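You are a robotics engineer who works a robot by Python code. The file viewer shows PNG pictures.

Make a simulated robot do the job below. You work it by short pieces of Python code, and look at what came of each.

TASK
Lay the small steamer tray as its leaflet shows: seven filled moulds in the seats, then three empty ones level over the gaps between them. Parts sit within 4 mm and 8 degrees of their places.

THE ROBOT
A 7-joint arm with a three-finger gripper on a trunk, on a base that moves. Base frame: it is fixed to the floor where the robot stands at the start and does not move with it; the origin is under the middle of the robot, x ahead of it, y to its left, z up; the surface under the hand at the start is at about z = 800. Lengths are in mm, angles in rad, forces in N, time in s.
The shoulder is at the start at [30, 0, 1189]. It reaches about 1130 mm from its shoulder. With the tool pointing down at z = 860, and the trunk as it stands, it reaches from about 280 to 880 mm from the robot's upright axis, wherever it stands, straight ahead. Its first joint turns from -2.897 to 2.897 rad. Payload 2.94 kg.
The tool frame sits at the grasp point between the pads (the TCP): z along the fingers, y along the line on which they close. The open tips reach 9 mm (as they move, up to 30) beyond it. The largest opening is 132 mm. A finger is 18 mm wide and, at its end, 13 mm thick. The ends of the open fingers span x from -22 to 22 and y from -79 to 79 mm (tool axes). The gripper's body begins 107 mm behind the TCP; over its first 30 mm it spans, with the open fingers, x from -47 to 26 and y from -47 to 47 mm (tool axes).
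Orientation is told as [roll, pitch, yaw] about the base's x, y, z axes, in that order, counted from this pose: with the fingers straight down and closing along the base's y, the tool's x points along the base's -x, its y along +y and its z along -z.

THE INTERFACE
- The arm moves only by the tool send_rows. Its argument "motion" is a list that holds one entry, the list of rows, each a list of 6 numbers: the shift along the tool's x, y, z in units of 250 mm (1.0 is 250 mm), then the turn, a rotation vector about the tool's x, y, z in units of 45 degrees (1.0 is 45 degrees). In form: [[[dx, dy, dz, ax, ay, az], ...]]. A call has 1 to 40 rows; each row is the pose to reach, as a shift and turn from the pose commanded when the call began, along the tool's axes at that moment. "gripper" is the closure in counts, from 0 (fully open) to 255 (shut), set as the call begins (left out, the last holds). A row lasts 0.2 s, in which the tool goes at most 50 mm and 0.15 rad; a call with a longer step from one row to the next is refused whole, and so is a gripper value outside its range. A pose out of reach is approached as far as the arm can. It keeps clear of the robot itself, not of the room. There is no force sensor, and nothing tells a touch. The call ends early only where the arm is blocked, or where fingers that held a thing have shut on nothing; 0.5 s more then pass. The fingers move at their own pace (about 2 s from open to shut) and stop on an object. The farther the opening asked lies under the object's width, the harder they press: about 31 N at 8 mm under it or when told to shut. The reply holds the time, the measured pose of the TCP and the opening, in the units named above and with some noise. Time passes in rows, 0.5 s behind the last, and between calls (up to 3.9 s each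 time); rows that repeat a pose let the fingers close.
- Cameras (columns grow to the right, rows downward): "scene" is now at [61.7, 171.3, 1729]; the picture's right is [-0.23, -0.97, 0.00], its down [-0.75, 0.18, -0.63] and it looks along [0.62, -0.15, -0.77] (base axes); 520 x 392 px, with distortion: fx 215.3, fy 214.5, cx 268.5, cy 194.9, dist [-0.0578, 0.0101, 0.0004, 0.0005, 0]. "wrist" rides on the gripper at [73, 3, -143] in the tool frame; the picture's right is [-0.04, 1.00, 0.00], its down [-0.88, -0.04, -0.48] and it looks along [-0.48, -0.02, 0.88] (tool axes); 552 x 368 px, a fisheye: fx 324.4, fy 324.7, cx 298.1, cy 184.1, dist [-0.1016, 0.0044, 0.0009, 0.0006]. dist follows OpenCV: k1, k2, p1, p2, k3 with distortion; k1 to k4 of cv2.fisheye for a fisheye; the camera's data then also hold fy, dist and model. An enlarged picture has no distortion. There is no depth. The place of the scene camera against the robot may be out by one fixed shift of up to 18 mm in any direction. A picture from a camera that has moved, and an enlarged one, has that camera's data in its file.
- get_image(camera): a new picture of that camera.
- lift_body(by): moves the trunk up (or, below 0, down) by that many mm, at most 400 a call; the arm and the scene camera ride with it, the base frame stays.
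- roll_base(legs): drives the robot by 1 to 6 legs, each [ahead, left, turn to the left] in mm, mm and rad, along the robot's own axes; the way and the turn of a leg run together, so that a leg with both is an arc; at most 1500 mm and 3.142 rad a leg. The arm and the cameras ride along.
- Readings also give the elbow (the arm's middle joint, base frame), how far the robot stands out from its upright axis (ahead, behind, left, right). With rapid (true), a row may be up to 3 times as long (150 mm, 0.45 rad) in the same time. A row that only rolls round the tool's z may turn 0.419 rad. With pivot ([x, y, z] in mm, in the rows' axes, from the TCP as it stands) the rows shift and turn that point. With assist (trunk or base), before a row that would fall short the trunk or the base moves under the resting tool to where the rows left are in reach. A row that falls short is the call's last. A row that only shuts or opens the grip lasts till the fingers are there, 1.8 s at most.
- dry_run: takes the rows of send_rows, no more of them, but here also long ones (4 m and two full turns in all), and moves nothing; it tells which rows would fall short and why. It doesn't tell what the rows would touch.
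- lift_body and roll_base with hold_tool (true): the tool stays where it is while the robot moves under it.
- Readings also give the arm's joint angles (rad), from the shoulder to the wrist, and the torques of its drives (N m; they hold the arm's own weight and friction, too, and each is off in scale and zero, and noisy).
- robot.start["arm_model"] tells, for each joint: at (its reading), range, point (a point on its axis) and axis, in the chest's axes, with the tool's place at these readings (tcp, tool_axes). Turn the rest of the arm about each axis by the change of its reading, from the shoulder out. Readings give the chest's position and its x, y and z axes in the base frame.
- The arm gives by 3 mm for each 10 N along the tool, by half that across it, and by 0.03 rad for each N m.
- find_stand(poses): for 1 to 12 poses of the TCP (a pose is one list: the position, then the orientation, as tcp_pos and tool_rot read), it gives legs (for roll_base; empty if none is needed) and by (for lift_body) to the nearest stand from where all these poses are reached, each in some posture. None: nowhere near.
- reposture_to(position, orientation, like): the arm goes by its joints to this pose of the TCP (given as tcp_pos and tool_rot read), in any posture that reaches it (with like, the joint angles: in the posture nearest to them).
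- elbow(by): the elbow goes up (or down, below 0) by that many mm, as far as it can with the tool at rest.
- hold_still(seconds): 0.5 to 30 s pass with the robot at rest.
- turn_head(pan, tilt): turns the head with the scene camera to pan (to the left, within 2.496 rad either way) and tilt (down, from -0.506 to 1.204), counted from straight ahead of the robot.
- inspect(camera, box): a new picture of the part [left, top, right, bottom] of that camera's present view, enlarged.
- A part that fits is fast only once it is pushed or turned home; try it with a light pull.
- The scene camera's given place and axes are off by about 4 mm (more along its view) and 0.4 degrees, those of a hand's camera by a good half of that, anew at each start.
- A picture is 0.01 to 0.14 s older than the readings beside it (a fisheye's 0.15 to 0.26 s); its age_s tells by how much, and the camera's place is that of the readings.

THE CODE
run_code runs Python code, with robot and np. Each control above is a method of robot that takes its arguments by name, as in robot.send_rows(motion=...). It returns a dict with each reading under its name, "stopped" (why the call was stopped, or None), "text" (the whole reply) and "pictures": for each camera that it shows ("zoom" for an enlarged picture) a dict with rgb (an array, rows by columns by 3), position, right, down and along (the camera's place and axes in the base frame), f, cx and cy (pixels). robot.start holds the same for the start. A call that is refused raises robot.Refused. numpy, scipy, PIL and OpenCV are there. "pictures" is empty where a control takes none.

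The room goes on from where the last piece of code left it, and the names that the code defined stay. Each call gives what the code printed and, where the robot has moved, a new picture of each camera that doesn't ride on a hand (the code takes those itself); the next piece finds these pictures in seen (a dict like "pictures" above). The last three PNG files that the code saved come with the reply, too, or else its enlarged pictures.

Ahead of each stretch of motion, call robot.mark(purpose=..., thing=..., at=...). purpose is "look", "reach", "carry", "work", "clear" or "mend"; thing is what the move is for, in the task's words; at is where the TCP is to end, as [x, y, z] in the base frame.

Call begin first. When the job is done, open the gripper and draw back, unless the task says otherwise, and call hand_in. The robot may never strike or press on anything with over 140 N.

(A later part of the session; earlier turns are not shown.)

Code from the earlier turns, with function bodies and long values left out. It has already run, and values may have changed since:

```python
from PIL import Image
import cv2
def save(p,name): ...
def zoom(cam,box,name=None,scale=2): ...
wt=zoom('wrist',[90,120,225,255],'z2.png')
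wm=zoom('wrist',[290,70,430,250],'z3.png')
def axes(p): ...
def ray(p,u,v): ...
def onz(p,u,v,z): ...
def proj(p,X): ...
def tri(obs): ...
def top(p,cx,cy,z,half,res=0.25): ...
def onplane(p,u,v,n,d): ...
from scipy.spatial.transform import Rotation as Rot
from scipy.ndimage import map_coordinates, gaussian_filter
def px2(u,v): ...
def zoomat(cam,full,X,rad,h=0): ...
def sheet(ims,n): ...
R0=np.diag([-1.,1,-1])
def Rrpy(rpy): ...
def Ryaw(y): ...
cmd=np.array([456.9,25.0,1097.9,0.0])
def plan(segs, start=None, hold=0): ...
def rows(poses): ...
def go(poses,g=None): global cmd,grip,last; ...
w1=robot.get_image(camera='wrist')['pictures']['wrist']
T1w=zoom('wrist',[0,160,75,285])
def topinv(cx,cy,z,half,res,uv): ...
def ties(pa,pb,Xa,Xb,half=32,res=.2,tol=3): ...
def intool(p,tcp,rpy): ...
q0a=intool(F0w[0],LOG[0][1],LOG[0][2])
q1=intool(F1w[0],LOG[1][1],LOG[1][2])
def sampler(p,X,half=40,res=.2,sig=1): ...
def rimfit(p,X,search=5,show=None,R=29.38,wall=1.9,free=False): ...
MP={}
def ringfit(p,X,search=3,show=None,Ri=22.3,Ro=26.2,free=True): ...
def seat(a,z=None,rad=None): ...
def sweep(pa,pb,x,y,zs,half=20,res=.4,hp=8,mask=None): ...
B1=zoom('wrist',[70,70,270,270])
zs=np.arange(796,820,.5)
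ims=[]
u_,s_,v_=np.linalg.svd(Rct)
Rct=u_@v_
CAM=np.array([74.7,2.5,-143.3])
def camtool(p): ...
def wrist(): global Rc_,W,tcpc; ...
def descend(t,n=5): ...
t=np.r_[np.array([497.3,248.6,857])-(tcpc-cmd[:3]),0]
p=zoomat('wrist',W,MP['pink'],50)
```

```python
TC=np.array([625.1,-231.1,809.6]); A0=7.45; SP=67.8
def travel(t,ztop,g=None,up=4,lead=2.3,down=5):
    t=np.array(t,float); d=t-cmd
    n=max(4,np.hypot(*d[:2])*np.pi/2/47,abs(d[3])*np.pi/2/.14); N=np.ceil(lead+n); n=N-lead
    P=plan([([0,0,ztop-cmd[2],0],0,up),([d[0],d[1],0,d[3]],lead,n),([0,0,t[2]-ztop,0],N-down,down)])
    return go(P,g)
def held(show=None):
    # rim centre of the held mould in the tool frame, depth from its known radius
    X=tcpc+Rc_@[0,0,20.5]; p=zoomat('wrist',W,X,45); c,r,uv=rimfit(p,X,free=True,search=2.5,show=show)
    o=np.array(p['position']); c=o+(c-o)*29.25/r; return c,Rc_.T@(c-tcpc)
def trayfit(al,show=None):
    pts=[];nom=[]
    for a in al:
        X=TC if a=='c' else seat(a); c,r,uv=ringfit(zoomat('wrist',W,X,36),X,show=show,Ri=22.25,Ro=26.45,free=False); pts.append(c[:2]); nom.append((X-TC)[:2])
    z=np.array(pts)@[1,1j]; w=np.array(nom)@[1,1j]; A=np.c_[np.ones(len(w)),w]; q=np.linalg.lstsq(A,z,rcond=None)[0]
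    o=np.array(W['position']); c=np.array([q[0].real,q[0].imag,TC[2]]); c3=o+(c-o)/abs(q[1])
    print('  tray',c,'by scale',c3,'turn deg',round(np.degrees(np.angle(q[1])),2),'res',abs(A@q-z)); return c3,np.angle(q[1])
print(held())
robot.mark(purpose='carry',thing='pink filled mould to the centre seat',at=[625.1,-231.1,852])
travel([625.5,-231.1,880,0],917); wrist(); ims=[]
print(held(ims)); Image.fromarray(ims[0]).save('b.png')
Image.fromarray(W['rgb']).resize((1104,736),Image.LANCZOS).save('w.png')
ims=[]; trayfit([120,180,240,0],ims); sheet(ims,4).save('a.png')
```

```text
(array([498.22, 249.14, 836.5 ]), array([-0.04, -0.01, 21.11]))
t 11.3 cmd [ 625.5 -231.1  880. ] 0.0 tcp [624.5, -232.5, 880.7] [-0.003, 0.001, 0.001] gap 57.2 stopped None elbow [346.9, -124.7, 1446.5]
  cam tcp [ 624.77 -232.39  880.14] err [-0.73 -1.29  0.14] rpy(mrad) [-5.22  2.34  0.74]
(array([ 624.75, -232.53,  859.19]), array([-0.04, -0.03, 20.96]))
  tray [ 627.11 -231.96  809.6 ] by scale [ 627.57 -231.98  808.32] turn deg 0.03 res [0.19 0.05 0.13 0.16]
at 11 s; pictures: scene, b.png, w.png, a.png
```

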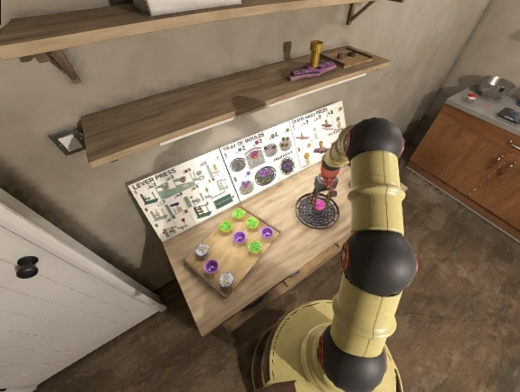

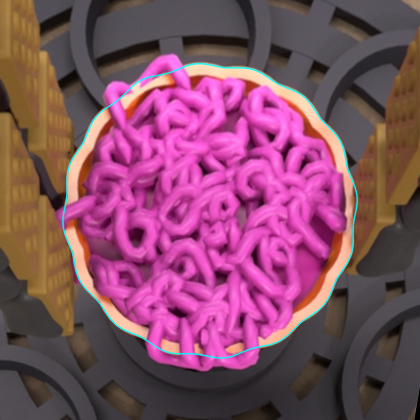

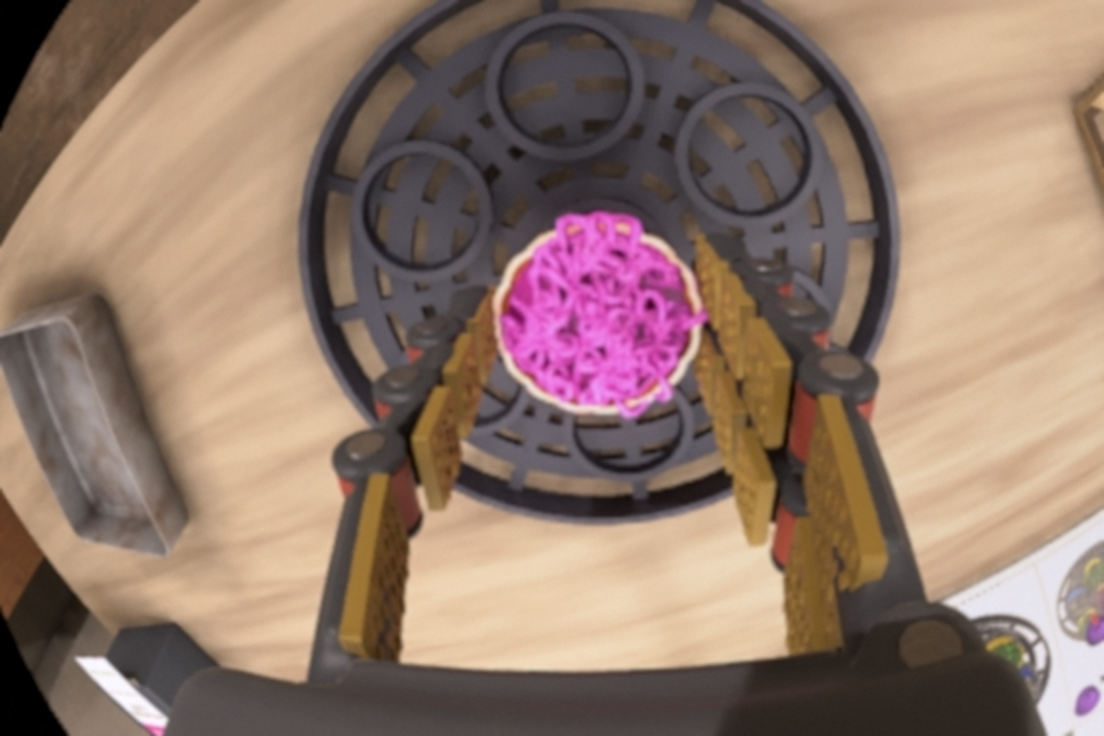

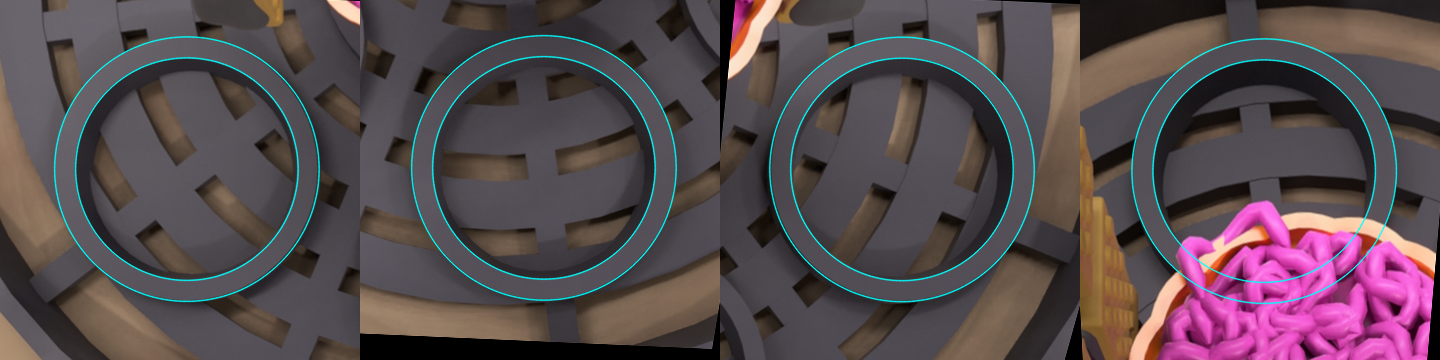

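```python
Lf=zoom('scene',[218,118,306,203],'z1.png',3)
t=np.array([628.0,-230.6,851.5,0]); robot.mark(purpose='carry',thing='pink filled mould to the centre seat',at=t[:3].tolist())
descend(t,4); wrist(); TC=np.array([627.2,-231.7,809.2]); h=held(); print(h); trayfit([120,180,240,0])
_=zoom('scene',[298,186,342,230],'c.png')
```

```text
t 12.4 cmd [ 628.  -230.6  851.5] 0.0 tcp [625.8, -230.8, 853.7] [-0.003, 0.001, 0.001] gap 57.2 stopped None elbow [357.9, -129.8, 1431.0]
  cam tcp [ 626.56 -229.62  852.63] err [-1.44  0.98  1.13] rpy(mrad) [-4.42  3.8   1.58]
(array([ 626.48, -229.74,  831.72]), array([-0.  , -0.03, 20.91]))
  tray [ 625.6  -230.28  809.2 ] by scale [ 626.45 -230.32  807.05] turn deg 0.08 res [0.08 0.01 0.08 0.08]
at 12 s; pictures: scene, z1.png, c.png
```

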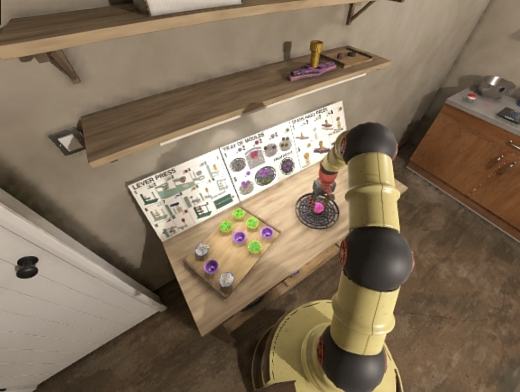

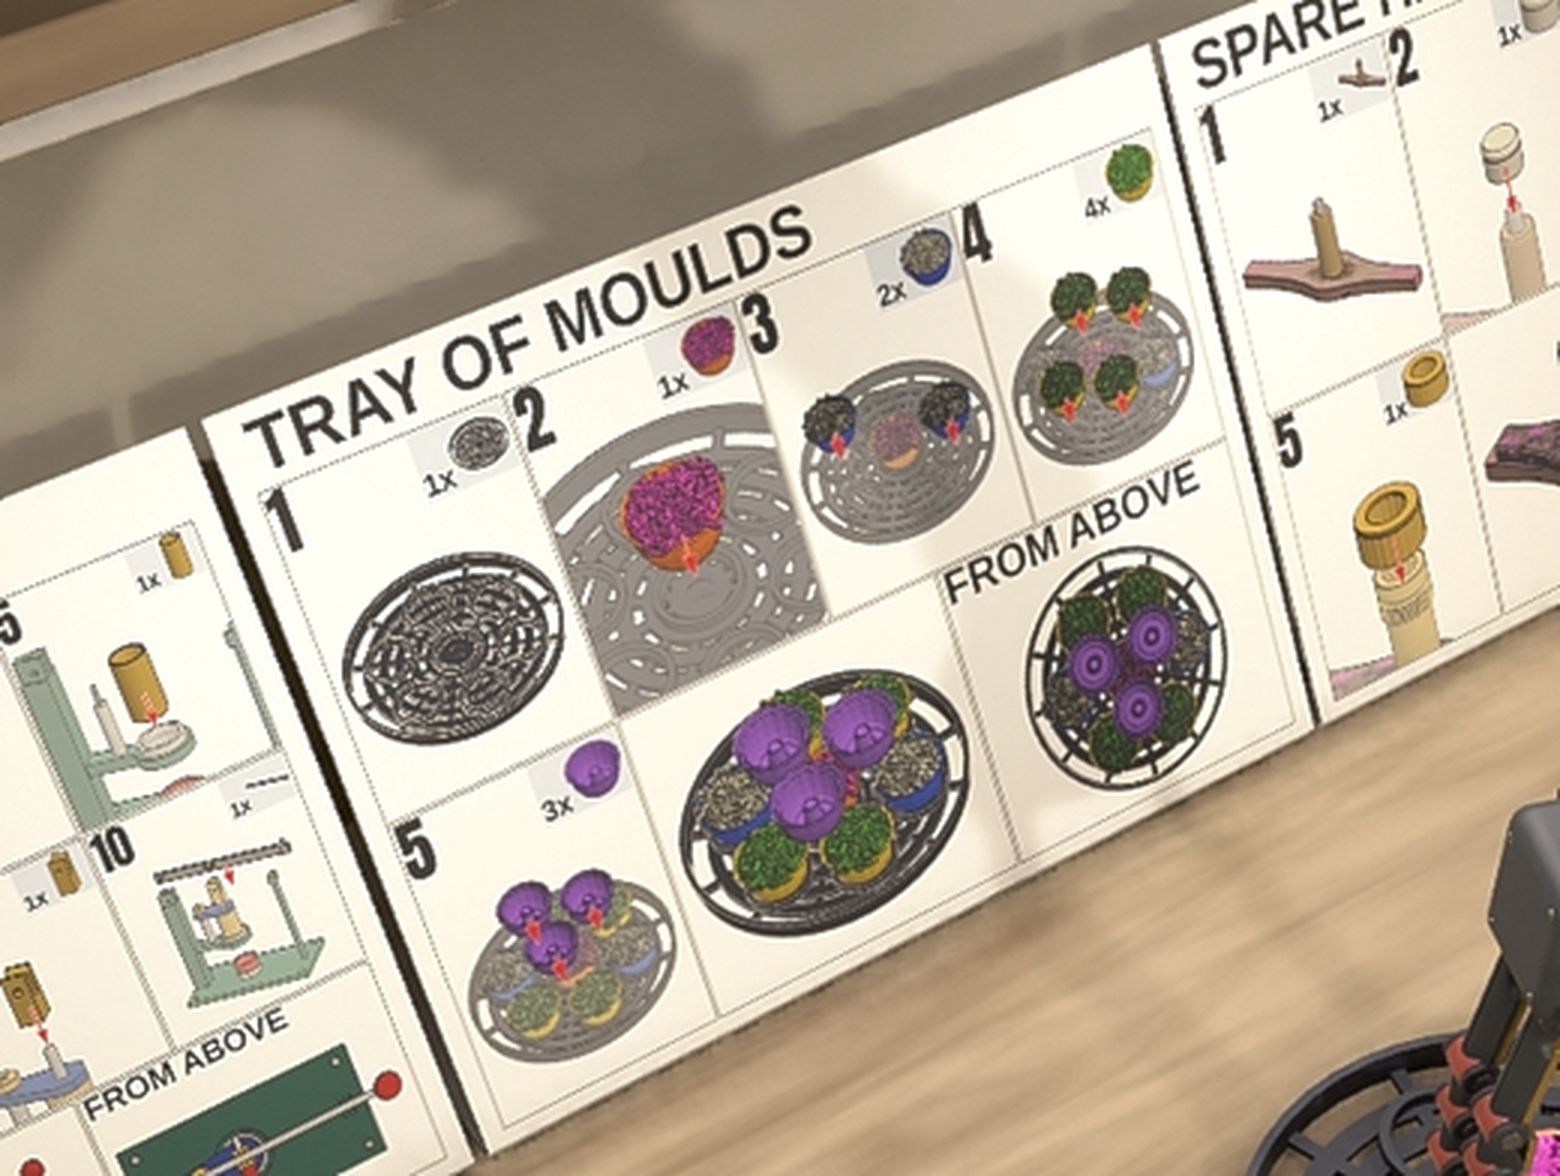

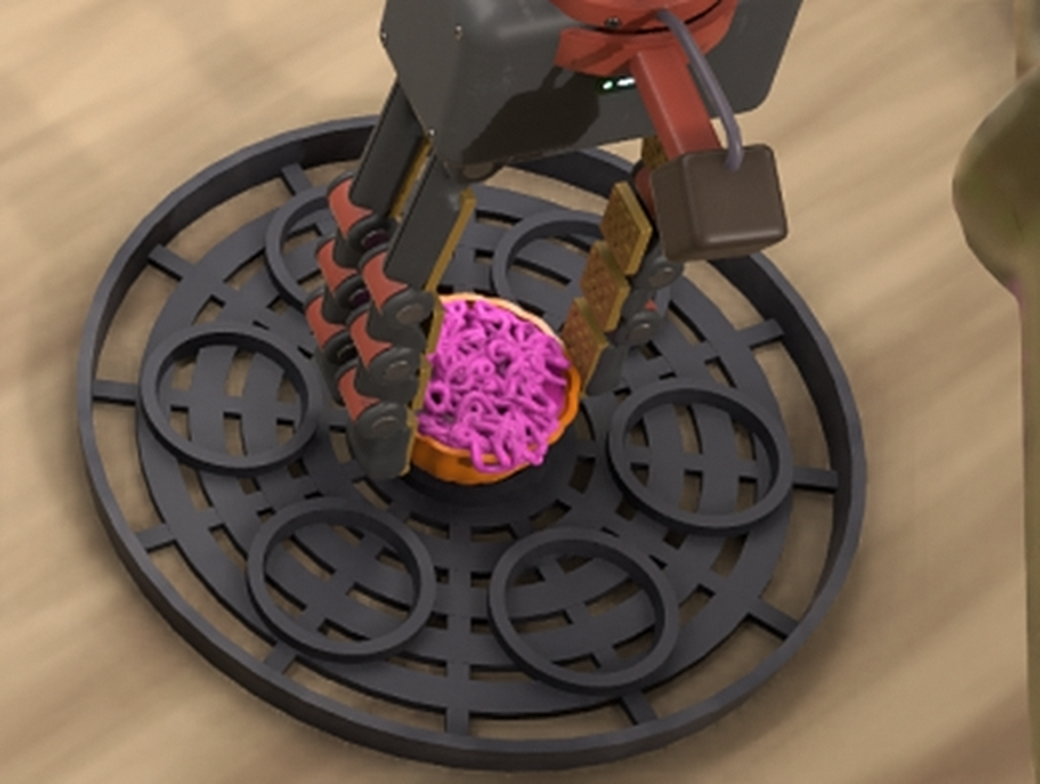

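```python
robot.mark(purpose='clear',thing='pink filled mould',at=cmd[:3].tolist())
go([cmd.copy()],106); wrist(); ims=[]; h=held(ims); print(h); trayfit([120,180,240,0]); Image.fromarray(ims[0]).save('a.png')
# clearance of fingers for a yaw
def clear(c,yaw,gap,others):
    pts=[]
    for x0,x1,s in[(-9,9,-1),(-22,22,1)]:
        for x in np.linspace(x0,x1,12):
            for y in np.linspace(gap/2,gap/2+13,6): pts.append([x,s*y,0])
    Pp=(np.array(pts)@Ryaw(yaw).T)[:,:2]+np.array(c)[:2]
    return min([np.linalg.norm(Pp-np.array(o)[:2],axis=1).min()-29.8 for o in others]+[99])
left=[k for k in MP if k!='pink']
Y=np.arange(-75,91,15); print('   ',Y)
for k in ['b1','b2','g1','g2','g4','g3','p1','p2','p3']:
    left.remove(k); print(k,np.array([int(clear(MP[k],np.radians(y),78,[MP[j] for j in left])) for y in Y]))
placed=[TC]
for a in [120,300,0,60,240,180]:
    print(a,np.array([round(clear(seat(a),np.radians(y+7.45),78 if a not in(60,180) else 59,placed),1) for y in Y])); placed.append(seat(a))
```

```text
t 13.4 cmd [ 628.  -230.6  851.5] 0.0 tcp [625.9, -231.3, 852.8] [-0.002, 0.003, 0.001] gap 77.6 stopped None elbow [357.9, -129.8, 1431.0]
  cam tcp [ 627.39 -231.6   851.54] err [-0.61 -1.    0.04] rpy(mrad) [-3.11  3.59  0.59]
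(array([ 627.36, -231.37,  831.78]), array([-0.05,  0.29, 19.76]))
  tray [ 626.78 -231.84  809.2 ] by scale [ 627.23 -231.86  808.06] turn deg 0.04 res [0.06 0.01 0.05 0.05]
    [-75 -60 -45 -30 -15   0  15  30  45  60  75  90]
b1 [ 9  9 12 21 34 46 56 44 33 21 10  5]
b2 [ 1  4  5  1  5 15 27 39 50 44 32 19]
g1 [ 0  2  4  1  2 12 11  7  7  9 18 21]
g2 [ 1  4  5  1  4 14  8 11 12  8 11  7]
g4 [ 8  6  6  9 19 21 11  7  7  9 17  6]
g3 [49 56 67 80 90 79 68 55 46 43 46 46]
p1 [69 57 47 42 43 46 42 43 50 62 74 85]
p2 [99 99 99 99 99 92 88 91 92 88 90 98]
p3 [99 99 99 99 99 99 99 99 99 99 99 99]
120 [ 18.7  30.4  30.6  20.2   9.2  -4.  -13.8 -14.  -13.8  -4.    9.2  20.2]
300 [ 30.6  30.4  18.7   7.3  -3.8 -16.1 -16.3 -13.9 -16.3 -16.1  -3.8   7.3]
0 [-13.8  -4.  -13.8 -14.  -13.8  -4.    9.2   7.3  -3.8 -16.1 -16.3 -13.9]
60 [-5.3 -0.1 -5.3 -4.5 -5.3 -0.1 -5.3 -4.5 -5.3 -9.7 -6.8 -4.4]
240 [-16.3 -16.1 -16.3 -13.9 -16.3 -16.1  -3.8   7.3   9.2  -4.  -13.8 -14. ]
180 [-6.8 -9.7 -6.8 -4.4 -6.8 -9.7 -5.3 -4.5 -5.3 -0.1 -5.3 -4.5]
at 13 s; pictures: scene, a.png
```

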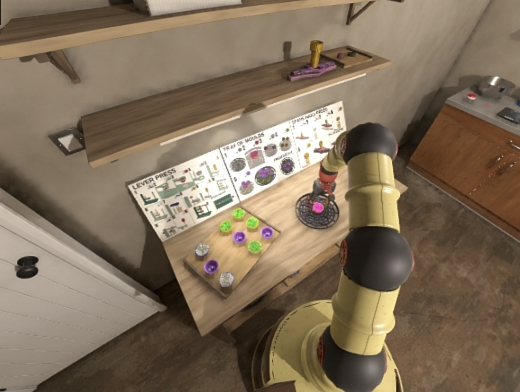

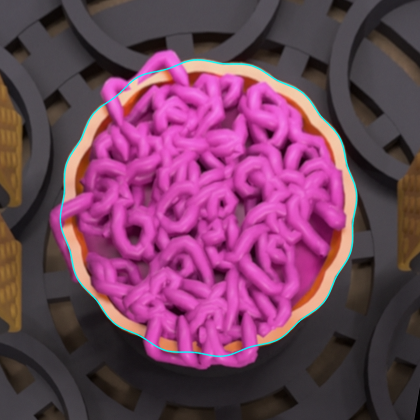

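```python
OFF=np.array([0.7,0.7,0])
def travel(t,ztop,g=None,up=4,lead=2.3,down=5,tail=0,dry=False):
    t=np.array(t,float); d=t-cmd
    n=max(4,np.hypot(*d[:2])*np.pi/2/47,abs(d[3])*np.pi/2/.14); N=np.ceil(lead+n+tail); n=N-lead-tail
    P=plan([([0,0,ztop-cmd[2],0],0,up),([d[0],d[1],0,d[3]],lead,n),([0,0,t[2]-ztop,0],N-down,down)])
    s=robot.dry_run(motion=rows(P))['text']
    if 'every row' not in s: print(s); raise RuntimeError('reach')
    return P if dry else go(P,g)
def pick(k,name,yaw,z=857,ztop=905,g=None,**kw):
    t=np.r_[MP[k][:2]+OFF[:2],z,np.radians(yaw)]
    robot.mark(purpose='reach',thing=name,at=t[:3].tolist())
    travel(t,ztop,g,tail=kw.pop('tail',2.5),**kw); wrist()
    c,r,_=rimfit(zoomat('wrist',W,MP[k],45),np.r_[MP[k][:2],836.6],search=4); e=Rc_.T@(c-tcpc); print('  mould in tool',e)
    if np.hypot(*e[:2])>2.5: raise RuntimeError('off centre')
    r=go([cmd.copy()],151)
    if not 55.5<r['finger_gap']<60: raise RuntimeError('grip')
def showw(): Image.fromarray(W['rgb']).resize((1104,736),Image.LANCZOS).save('w.png')
TC=np.array([627.1,-231.4,808.0])
pick('b1','first blue filled mould',-12)
s=seat(120); robot.mark(purpose='carry',thing='first blue filled mould to its seat',at=[s[0],s[1],852])
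travel([s[0]+.7,s[1]+.7,892,np.radians(-12)],915,down=4); wrist(); h=held(); print(h); showw()
ims=[]; T=trayfit([180,240],ims); print(rimfit(zoomat('wrist',W,np.r_[TC[:2],831.7],42),np.r_[TC[:2],831.7])); sheet(ims,2).save('a.png')
```

```text
t 19.4 cmd [526.16 353.86 857.  ] -0.209 tcp [525.2, 352.5, 858.8] [0.001, -0.002, -0.207] gap 77.6 stopped None elbow [301.9, 195.3, 1452.6]
  cam tcp [525.5  352.88 858.62] err [-0.66 -0.98  1.62] rpy(mrad) [-1.7  -2.89  5.21]
  mould in tool [ 0.25 -1.04 22.02]
t 20.4 cmd [526.16 353.86 857.  ] -0.209 tcp [525.0, 352.6, 859.0] [0.001, -0.002, -0.207] gap 58.2 stopped None elbow [301.9, 195.3, 1452.6]
t 25.5 cmd [ 586.57 -176.87  892.  ] -0.209 tcp [584.0, -177.4, 891.7] [0.001, -0.002, -0.205] gap 58.2 stopped None elbow [320.1, -93.1, 1479.7]
  cam tcp [ 585.69 -177.82  892.11] err [-0.88 -0.95  0.11] rpy(mrad) [-3.16 -2.64  3.81]
(array([ 584.49, -177.51,  870.78]), array([ 1.3 ,  0.12, 21.32]))
  tray [ 626.09 -229.34  808.  ] by scale [ 626.03 -229.3   808.13] turn deg 0.03 res [0. 0.]
(array([ 625.95, -228.81,  831.7 ]), 29.38, array([295.94, 281.55]))
at 26 s; pictures: scene, w.png, a.png
```

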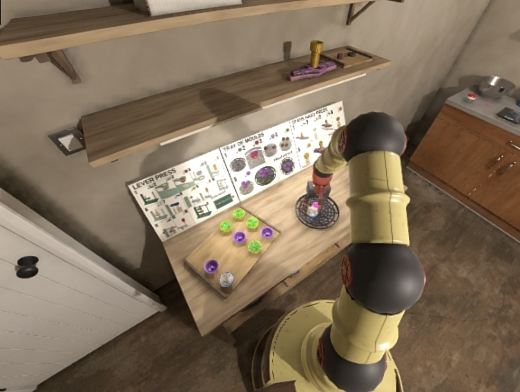

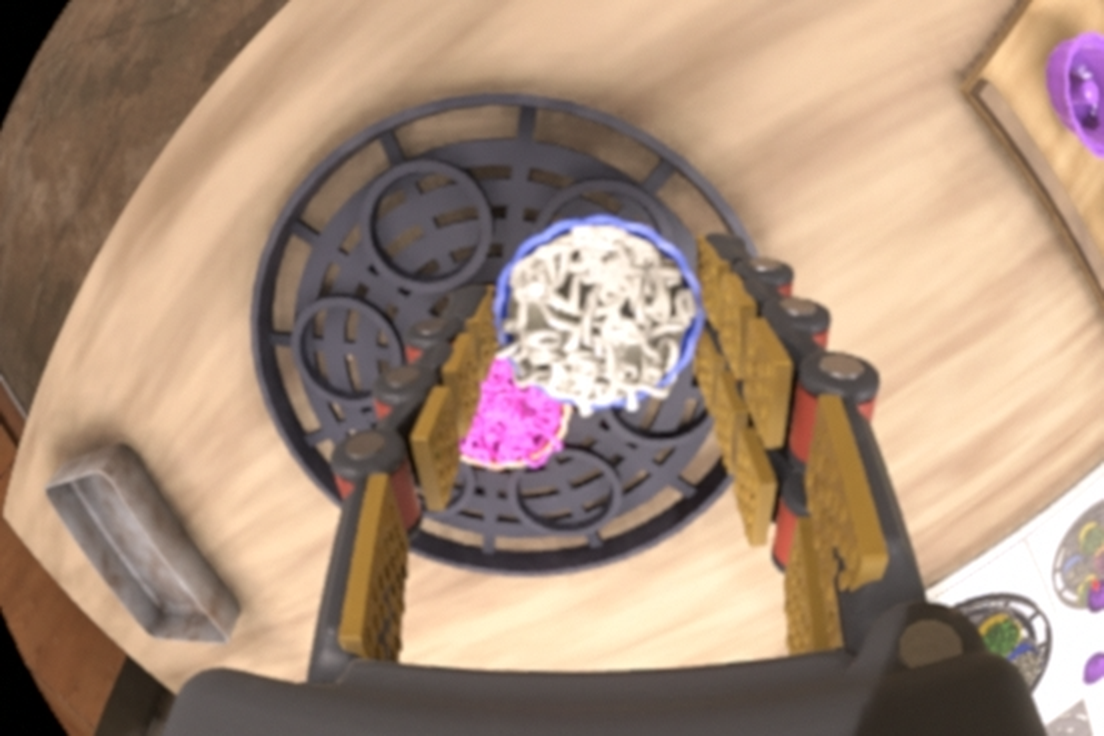

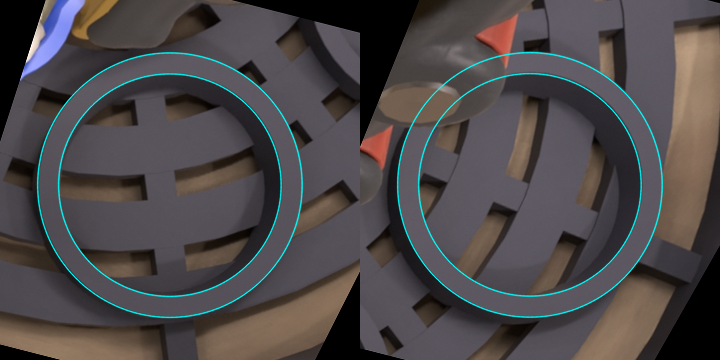

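```python
def relseat(T,a,rad=None):
    an=np.radians(A0+a)+T[1]; return T[0][:2]+(rad or SP)*np.array([np.cos(an),np.sin(an)])
def place(a,name,al,gopen=106,bias=(0,0),release=True):
    h=held(); T=trayfit(al); e=relseat(T,a)-h[0][:2]; dz=h[0][2]-(T[0][2]+23.7)
    print('  corr',e,'drop',round(dz,1))
    if np.hypot(*e)>4.5: raise RuntimeError('large correction')
    z=0.5*(cmd[2]-dz)+0.5*(831.4+h[1][2])-0.4
    t=np.r_[cmd[:2]+e+bias,z,cmd[3]]; robot.mark(purpose='carry',thing=name+' to its seat',at=t[:3].tolist())
    descend(t,5); wrist(); h=held(); T=trayfit(al); e=h[0][:2]-relseat(T,a); hh=h[0][2]-T[0][2]; print('  down: off',e,'rim above ring',round(hh,1),h[1])
    if np.hypot(*e)>2.2 or hh>26.5: raise RuntimeError('not seated')
    if not release: return
    robot.mark(purpose='clear',thing=name,at=cmd[:3].tolist())
    go([cmd.copy()],gopen); wrist(); h=held(); T=trayfit(al); print('  released: off',h[0][:2]-relseat(T,a),'rim above ring',round(h[0][2]-T[0][2],1),h[1])
def carry(a,name,yaw,z=892):
    s=seat(a); robot.mark(purpose='carry',thing=name+' to its seat',at=[s[0],s[1],852])
    travel([s[0]+.7,s[1]+.9,z,np.radians(yaw)],z+22,down=4); wrist(); showw()
TC=np.array([626.7,-230.6,808.0])
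place(120,'first blue filled mould',[180,240,0]); save(W,'a.png')
pick('b2','second blue filled mould',-3)
carry(300,'second blue filled mould',-26); print(held())
```

```text
tray [ 626.05 -229.45  808.  ] by scale [ 626.21 -229.55  807.69] turn deg -0.01 res [0.08 0.09 0.05]
  corr [0.5  1.79] drop 39.4
t 26.8 cmd [ 587.07 -175.08  852.25] -0.209 tcp [584.5, -176.6, 854.0] [0.001, 0.0, -0.207] gap 58.2 stopped None elbow [339.8, -101.4, 1456.5]
  cam tcp [ 587.71 -176.03  853.88] err [ 0.64 -0.95  1.63] rpy(mrad) [-1.57 -1.01  4.01]
  tray [ 626.79 -230.81  808.  ] by scale [ 627.94 -231.56  806.06] turn deg -0.05 res [0.08 0.09 0.05]
  down: off [-0.32  2.  ] rim above ring 26.7 [ 1.34  0.09 21.14]
Traceback (most recent call last):
  File "code21", line 18, in <module>
    place(120,'first blue filled mould',[180,240,0]); save(W,'a.png')
    ~~~~~^^^^^^^^^^^^^^^^^^^^^^^^^^^^^^^^^^^^^^^^^^^
  File "code21", line 10, in place
    if np.hypot(*e)>2.2 or hh>26.5: raise RuntimeError('not seated')
                                    ^^^^^^^^^^^^^^^^^^^^^^^^^^^^^^^^
RuntimeError: not seated
at 27 s; pictures: scene, 123_zoom.png, 124_zoom.png, 125_zoom.png
```

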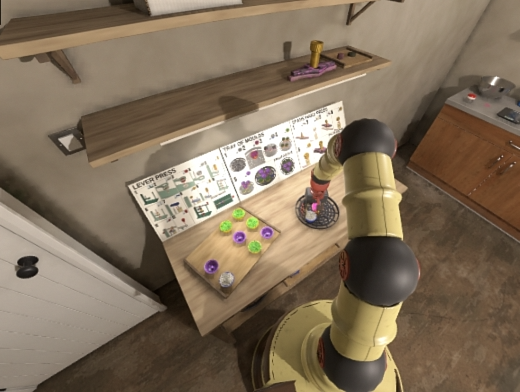

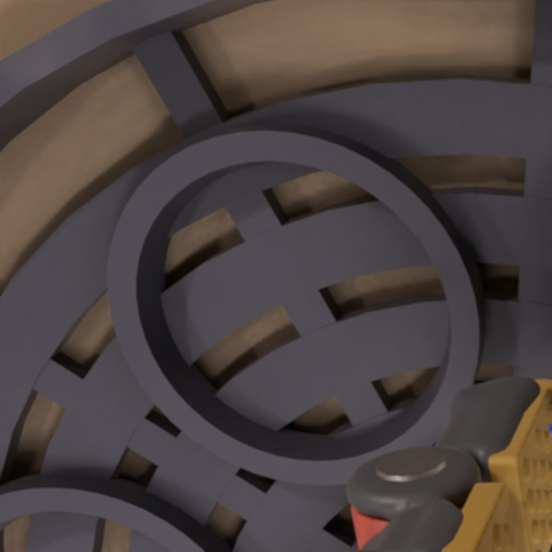

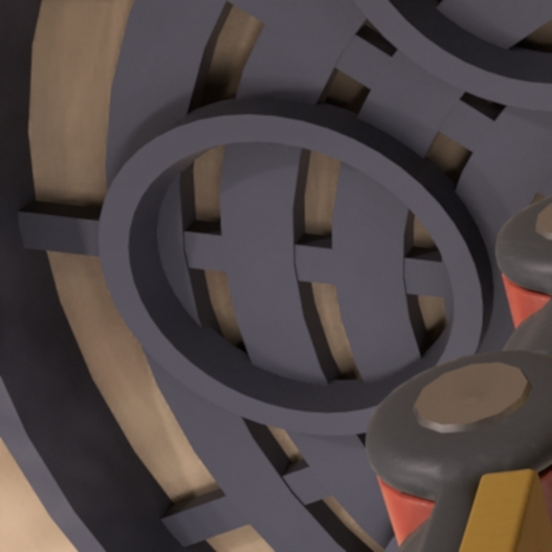

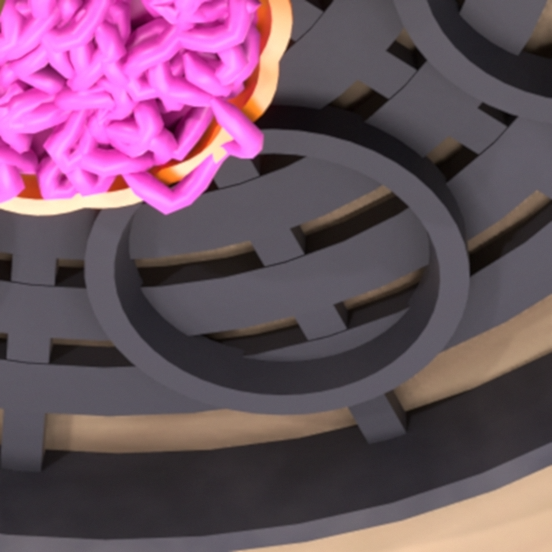

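```python
wrist(); print(W['age_s']); h=held(); T=trayfit([180,240,0]); print(h[0][:2]-relseat(T,120),h[0][2]-T[0][2],h[1]); showw()
_=zoom('scene',[300,202,322,224],'c.png'); print(last['text'])
```

```text
cam tcp [ 587.71 -176.03  853.88] err [ 0.64 -0.95  1.63] rpy(mrad) [-1.57 -1.01  4.01]
0.214
  tray [ 626.78 -230.81  808.  ] by scale [ 627.91 -231.55  806.08] turn deg -0.05 res [0.08 0.09 0.05]
[-0.29  1.99] 26.646817004020022 [ 1.33  0.1  21.15]
time_s: 26.8
tcp_pos: [584.5, -176.6, 854.0]
tool_rot: [0.001, 0.0, -0.207]
finger_gap: 58.2
joint angles: [0.309, 0.506, 0.564, 1.518, 0.003, 0.548, -0.105]
joint torques: [1.76, -32.21, -21.36, -8.79, 0.12, -0.07, -0.04]
elbow: [339.8, -101.4, 1456.5]
joints allow a turn about the tool's z of: [2.967, -2.793]
trunk travel left (down, up): [-253.0, 287.0]
robot x, y, heading: [-1.0, 0.9, 0.001]
stands out: [648.0, 270.0, 273.0, 270.0]
chest position: [6.6, -1.0, 1188.7]
chest axes: [[1.0, 0.0, -0.0053], [0.0, 1.0, 0.0006], [0.0053, -0.0006, 1.0]]
head pan, tilt: [-0.234, 0.883]
at 27 s; pictures: w.png, c.png
```

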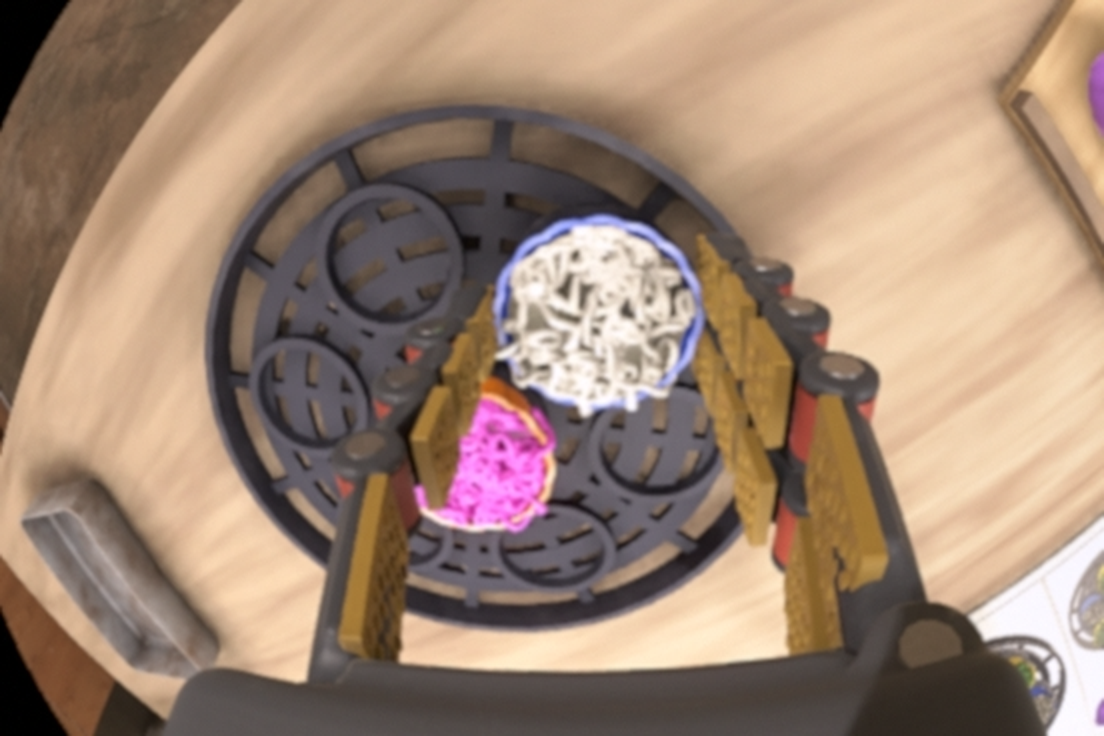

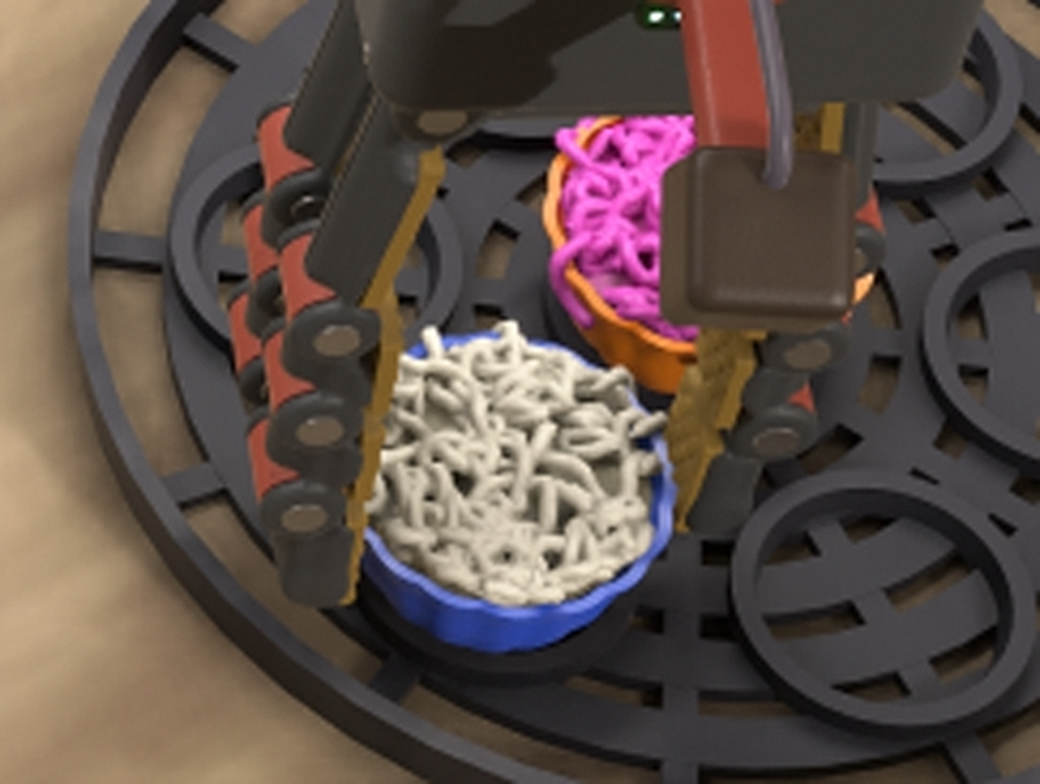

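```python
t=cmd+[0.3,-1.9,-0.3,0]; robot.mark(purpose='carry',thing='first blue filled mould to its seat',at=t[:3].tolist())
go([t,t]); wrist(); h=held(); T=trayfit([180,240,0]); e=h[0][:2]-relseat(T,120); hh=h[0][2]-T[0][2]; print(e,hh,h[1])
if np.hypot(*e)<1.5 and hh<25.5:
    robot.mark(purpose='clear',thing='first blue filled mould',at=cmd[:3].tolist())
    go([cmd.copy()],106); wrist(); h=held(); T=trayfit([180,240,0]); print(h[0][:2]-relseat(T,120),h[0][2]-T[0][2],h[1])
showw()
```

```text
t 27.3 cmd [ 587.37 -176.98  851.95] -0.209 tcp [585.8, -178.3, 853.1] [0.001, -0.002, -0.207] gap 58.2 stopped None elbow [340.4, -99.2, 1456.2]
  cam tcp [ 585.84 -178.26  852.77] err [-1.53 -1.28  0.82] rpy(mrad) [-2.73 -0.83  3.06]
  tray [ 626.19 -232.27  808.  ] by scale [ 625.87 -232.07  808.53] turn deg -0.11 res [0.08 0.09 0.05]
[-0.19  0.23] 23.083303030893035 [ 1.34  0.11 21.16]
t 28.3 cmd [ 587.37 -176.98  851.95] -0.209 tcp [585.5, -178.3, 853.8] [0.003, 0.0, -0.207] gap 77.0 stopped None elbow [340.4, -99.2, 1456.2]
  cam tcp [ 585.45 -178.04  852.7 ] err [-1.92 -1.06  0.74] rpy(mrad) [-1.21  0.1   2.74]
  tray [ 626.36 -231.36  808.  ] by scale [ 625.51 -230.83  809.4 ] turn deg -0.18 res [0.16 0.18 0.09]
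[-0.29 -0.47] 23.104321603390417 [ 1.4   0.45 20.19]
at 28 s; pictures: scene, w.png
```

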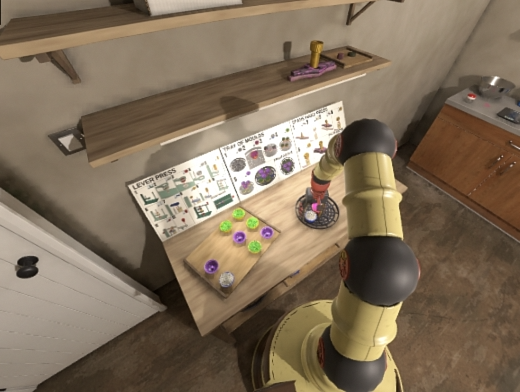

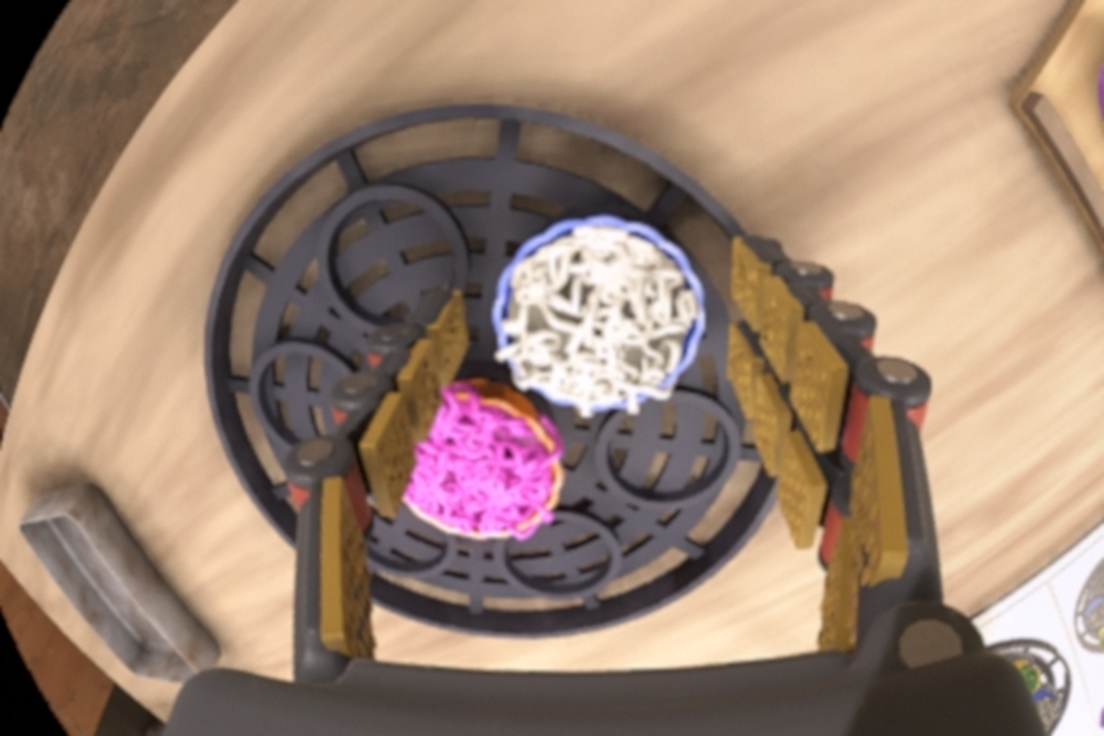

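```python
TCc=np.array([627.7,-230.9]); TC=np.array([626.5,-231.3,808.3])
def plan(segs,start=None,hold=0):
    s=cmd if start is None else start
    n=int(np.ceil(max(g[1]+g[2] for g in segs)-1e-6)); out=[]
    for i in range(1,n+1):
        p=s.copy()
        for g in segs:
            d,a,b=g[:3]; u=np.clip((i-a)/b,0,1)
            p=p+np.array(d,float)*((0.5-0.5*np.cos(np.pi*u)) if len(g)==3 else u**3*(10-15*u+6*u*u))
        out.append(p)
    return out+[out[-1]]*hold
def travel(t,ztop,g=None,up=4,lead=2.3,down=6,tail=3.3,dry=False):
    t=np.array(t,float); d=t-cmd
    n=max(4,np.hypot(*d[:2])*np.pi/2/47,abs(d[3])*np.pi/2/.14); N=np.ceil(lead+n+tail); n=N-lead-tail
    P=plan([([0,0,ztop-cmd[2],0],0,up),([d[0],d[1],0,d[3]],lead,n),([0,0,t[2]-ztop,0],N-down,down,'mj')])
    s=robot.dry_run(motion=rows(P))['text']
    if 'every row' not in s: print(s); raise RuntimeError('reach')
    return P if dry else go(P,g)
def pick(k,name,yaw,z=857,ztop=905,g=None,**kw):
    global HO
    t=np.r_[MP[k][:2]+OFF[:2],z,np.radians(yaw)]
    robot.mark(purpose='reach',thing=name,at=t[:3].tolist())
    travel(t,ztop,g,**kw); wrist()
    c,r,_=rimfit(zoomat('wrist',W,MP[k],45),np.r_[MP[k][:2],836.6],search=4); e=Rc_.T@(c-tcpc); print('  mould in tool',e)
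    if np.hypot(*e[:2])>2.8: raise RuntimeError('off centre')
    r=go([cmd.copy()],151); wrist(); HO=held()[1]; print('  held',HO)
    if not 55.5<r['finger_gap']<60: raise RuntimeError('grip')
def seatcmd(a,yaw,zrim=830.9,rad=None):
    an=np.radians(A0+a); s=np.r_[TCc+(rad or SP)*np.array([np.cos(an),np.sin(an)]),zrim]
    return np.r_[s-Ryaw(np.radians(yaw))@[HO[0],0.05,HO[2]],np.radians(yaw)]
def check(a,al,rad=None):
    wrist(); h=held(); T=trayfit(al); e=h[0][:2]-relseat(T,a,rad); hh=h[0][2]-T[0][2]; print('  off',e,'rim above ring',round(hh,1),'held',h[1]); showw(); return e,hh
def release(name,g=106):
    robot.mark(purpose='clear',thing=name,at=cmd[:3].tolist()); go([cmd.copy()],g)
def put(a,name,yaw,al):
    t=seatcmd(a,yaw); robot.mark(purpose='carry',thing=name+' to its seat',at=t[:3].tolist())
    travel(t,912,down=7,tail=4.5); e,hh=check(a,al)
    if np.hypot(*e)>1.9 or hh>26.5: raise RuntimeError('not seated')
    release(name); check(a,al)
pick('b2','second blue filled mould',-3)
put(300,'second blue filled mould',-26,[180,240,0])
```

```text
t 33.6 cmd [373.62 262.57 857.  ] -0.052 tcp [371.7, 261.8, 859.4] [0.006, 0.004, -0.055] gap 77.0 stopped None elbow [229.2, 148.4, 1506.1]
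  cam tcp [373.52 261.28 859.68] err [-0.1  -1.29  2.68] rpy(mrad) [ 0.5   3.   -2.87]
  mould in tool [-0.68 -0.38 23.07]
t 34.6 cmd [373.62 262.57 857.  ] -0.052 tcp [371.6, 261.6, 859.4] [0.004, 0.004, -0.055] gap 57.7 stopped None elbow [235.4, 157.3, 1508.8]
  cam tcp [374.02 260.99 858.08] err [ 0.4  -1.58  1.08] rpy(mrad) [-1.18  1.61 -0.65]
  held [ 1.3  -0.02 21.54]
t 41.0 cmd [ 670.07 -285.34  852.44] -0.454 tcp [668.5, -287.5, 854.3] [0.002, -0.001, -0.453] gap 57.7 stopped None elbow [373.3, -154.0, 1396.2]
  cam tcp [ 668.86 -287.69  855.26] err [-1.21 -2.35  2.82] rpy(mrad) [-0.4  -3.49  2.64]
  tray [ 627.22 -231.54  808.3 ] by scale [ 627.02 -231.71  809.78] turn deg -0.14 res [0.19 0.22 0.11]
  off [-0.47 -1.48] rim above ring 24.3 held [ 1.42  0.   21.2 ]
t 42.0 cmd [ 670.07 -285.34  852.44] -0.454 tcp [668.9, -287.1, 854.3] [0.002, 0.001, -0.453] gap 76.6 stopped None elbow [373.3, -154.0, 1396.2]
  cam tcp [ 669.2  -287.26  855.26] err [-0.87 -1.92  2.81] rpy(mrad) [-0.2  -2.11  2.82]
  tray [ 627.36 -232.93  808.3 ] by scale [ 627.22 -233.04  809.4 ] turn deg -0.2 res [0.13 0.15 0.07]
  off [-0.35  0.3 ] rim above ring 24.5 held [ 1.45 -0.06 21.33]
at 42 s; pictures: scene, w.png
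```

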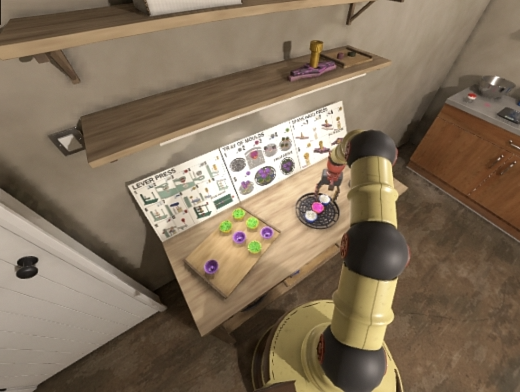

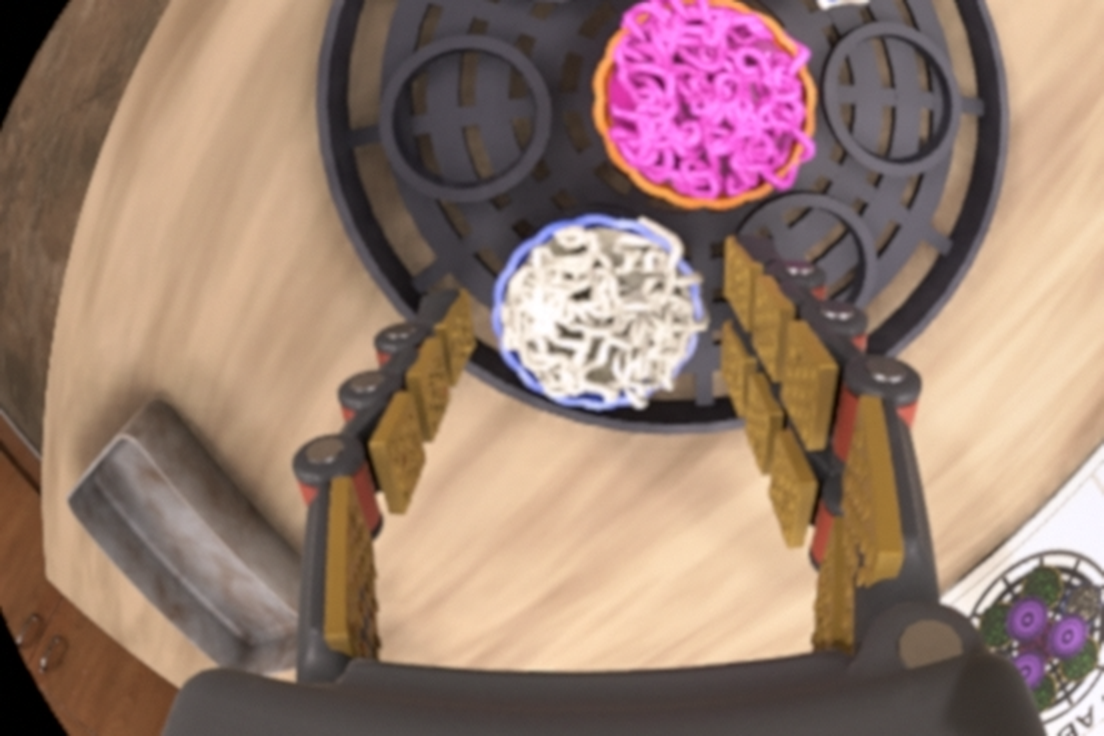

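```python
A0=7.35
pick('g1','first green filled mould',7)
put(0,'first green filled mould',27,[60,180,240])
def survey(al,ring,z=831.6,rad=None):
    T=trayfit(ring); ims=[]
    for a in al:
        X=np.r_[T[0][:2] if a=='c' else relseat(T,a,rad),z]; c,r,_=rimfit(zoomat('wrist',W,X,42),X,free=True,search=3,show=ims); o=np.array(W['position']); c3=o+(c-o)*29.25/r
        print('  ',a,'off',c3[:2]-X[:2],'h',round(c3[2]-T[0][2],1))
    sheet(ims,4).save('s.png')
survey(['c',300,0],[60,180,240])
_=zoom('scene',[298,186,342,230],'c.png')
```

```text
t 47.2 cmd [487.41 124.18 857.  ] 0.122 tcp [485.8, 122.3, 856.5] [0.0, 0.001, 0.118] gap 76.6 stopped None elbow [293.9, 72.1, 1498.4]
  cam tcp [486.64 123.95 858.31] err [-0.78 -0.23  1.31] rpy(mrad) [-3.58 -0.03 -3.56]
  mould in tool [-0.49 -0.32 21.71]
t 48.1 cmd [487.41 124.18 857.  ] 0.122 tcp [485.2, 122.6, 858.3] [-0.002, 0.002, 0.118] gap 57.2 stopped None elbow [293.9, 72.1, 1498.4]
  cam tcp [486.75 124.22 858.36] err [-0.66  0.03  1.36] rpy(mrad) [-6.06  0.78 -1.76]
  held [-0.49  0.02 21.3 ]
t 53.5 cmd [ 694.53 -222.49  852.2 ] 0.471 tcp [691.5, -224.1, 854.8] [-0.001, 0.002, 0.467] gap 57.2 stopped None elbow [385.7, -122.8, 1396.8]
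  cam tcp [ 693.14 -222.12  853.34] err [-1.39  0.37  1.14] rpy(mrad) [-3.6   0.93 -4.26]
  tray [ 627.27 -231.51  808.3 ] by scale [ 627.27 -231.51  808.32] turn deg -0.13 res [0.03 0.06 0.05]
  off [-1.09  0.92] rim above ring 24.2 held [-0.31 -0.01 20.85]
t 54.5 cmd [ 694.53 -222.49  852.2 ] 0.471 tcp [692.0, -223.6, 854.8] [0.003, 0.001, 0.475] gap 77.5 stopped None elbow [385.7, -122.8, 1396.8]
  cam tcp [ 692.02 -222.56  852.6 ] err [-2.51 -0.07  0.4 ] rpy(mrad) [0.61 1.27 5.37]
  tray [ 626.1  -232.68  808.3 ] by scale [ 626.11 -232.6   807.6 ] turn deg -0.12 res [0.06 0.11 0.1 ]
  off [-1.02  1.25] rim above ring 24.2 held [-0.2  -0.39 20.82]
  tray [ 626.1  -232.68  808.3 ] by scale [ 626.11 -232.6   807.6 ] turn deg -0.11 res [0.06 0.12 0.1 ]
   c off [0.44 0.38] h 23.5
   300 off [0.04 0.17] h 23.6
   0 off [-0.99  1.25] h 24.0
at 55 s; pictures: scene, w.png, s.png, c.png
```

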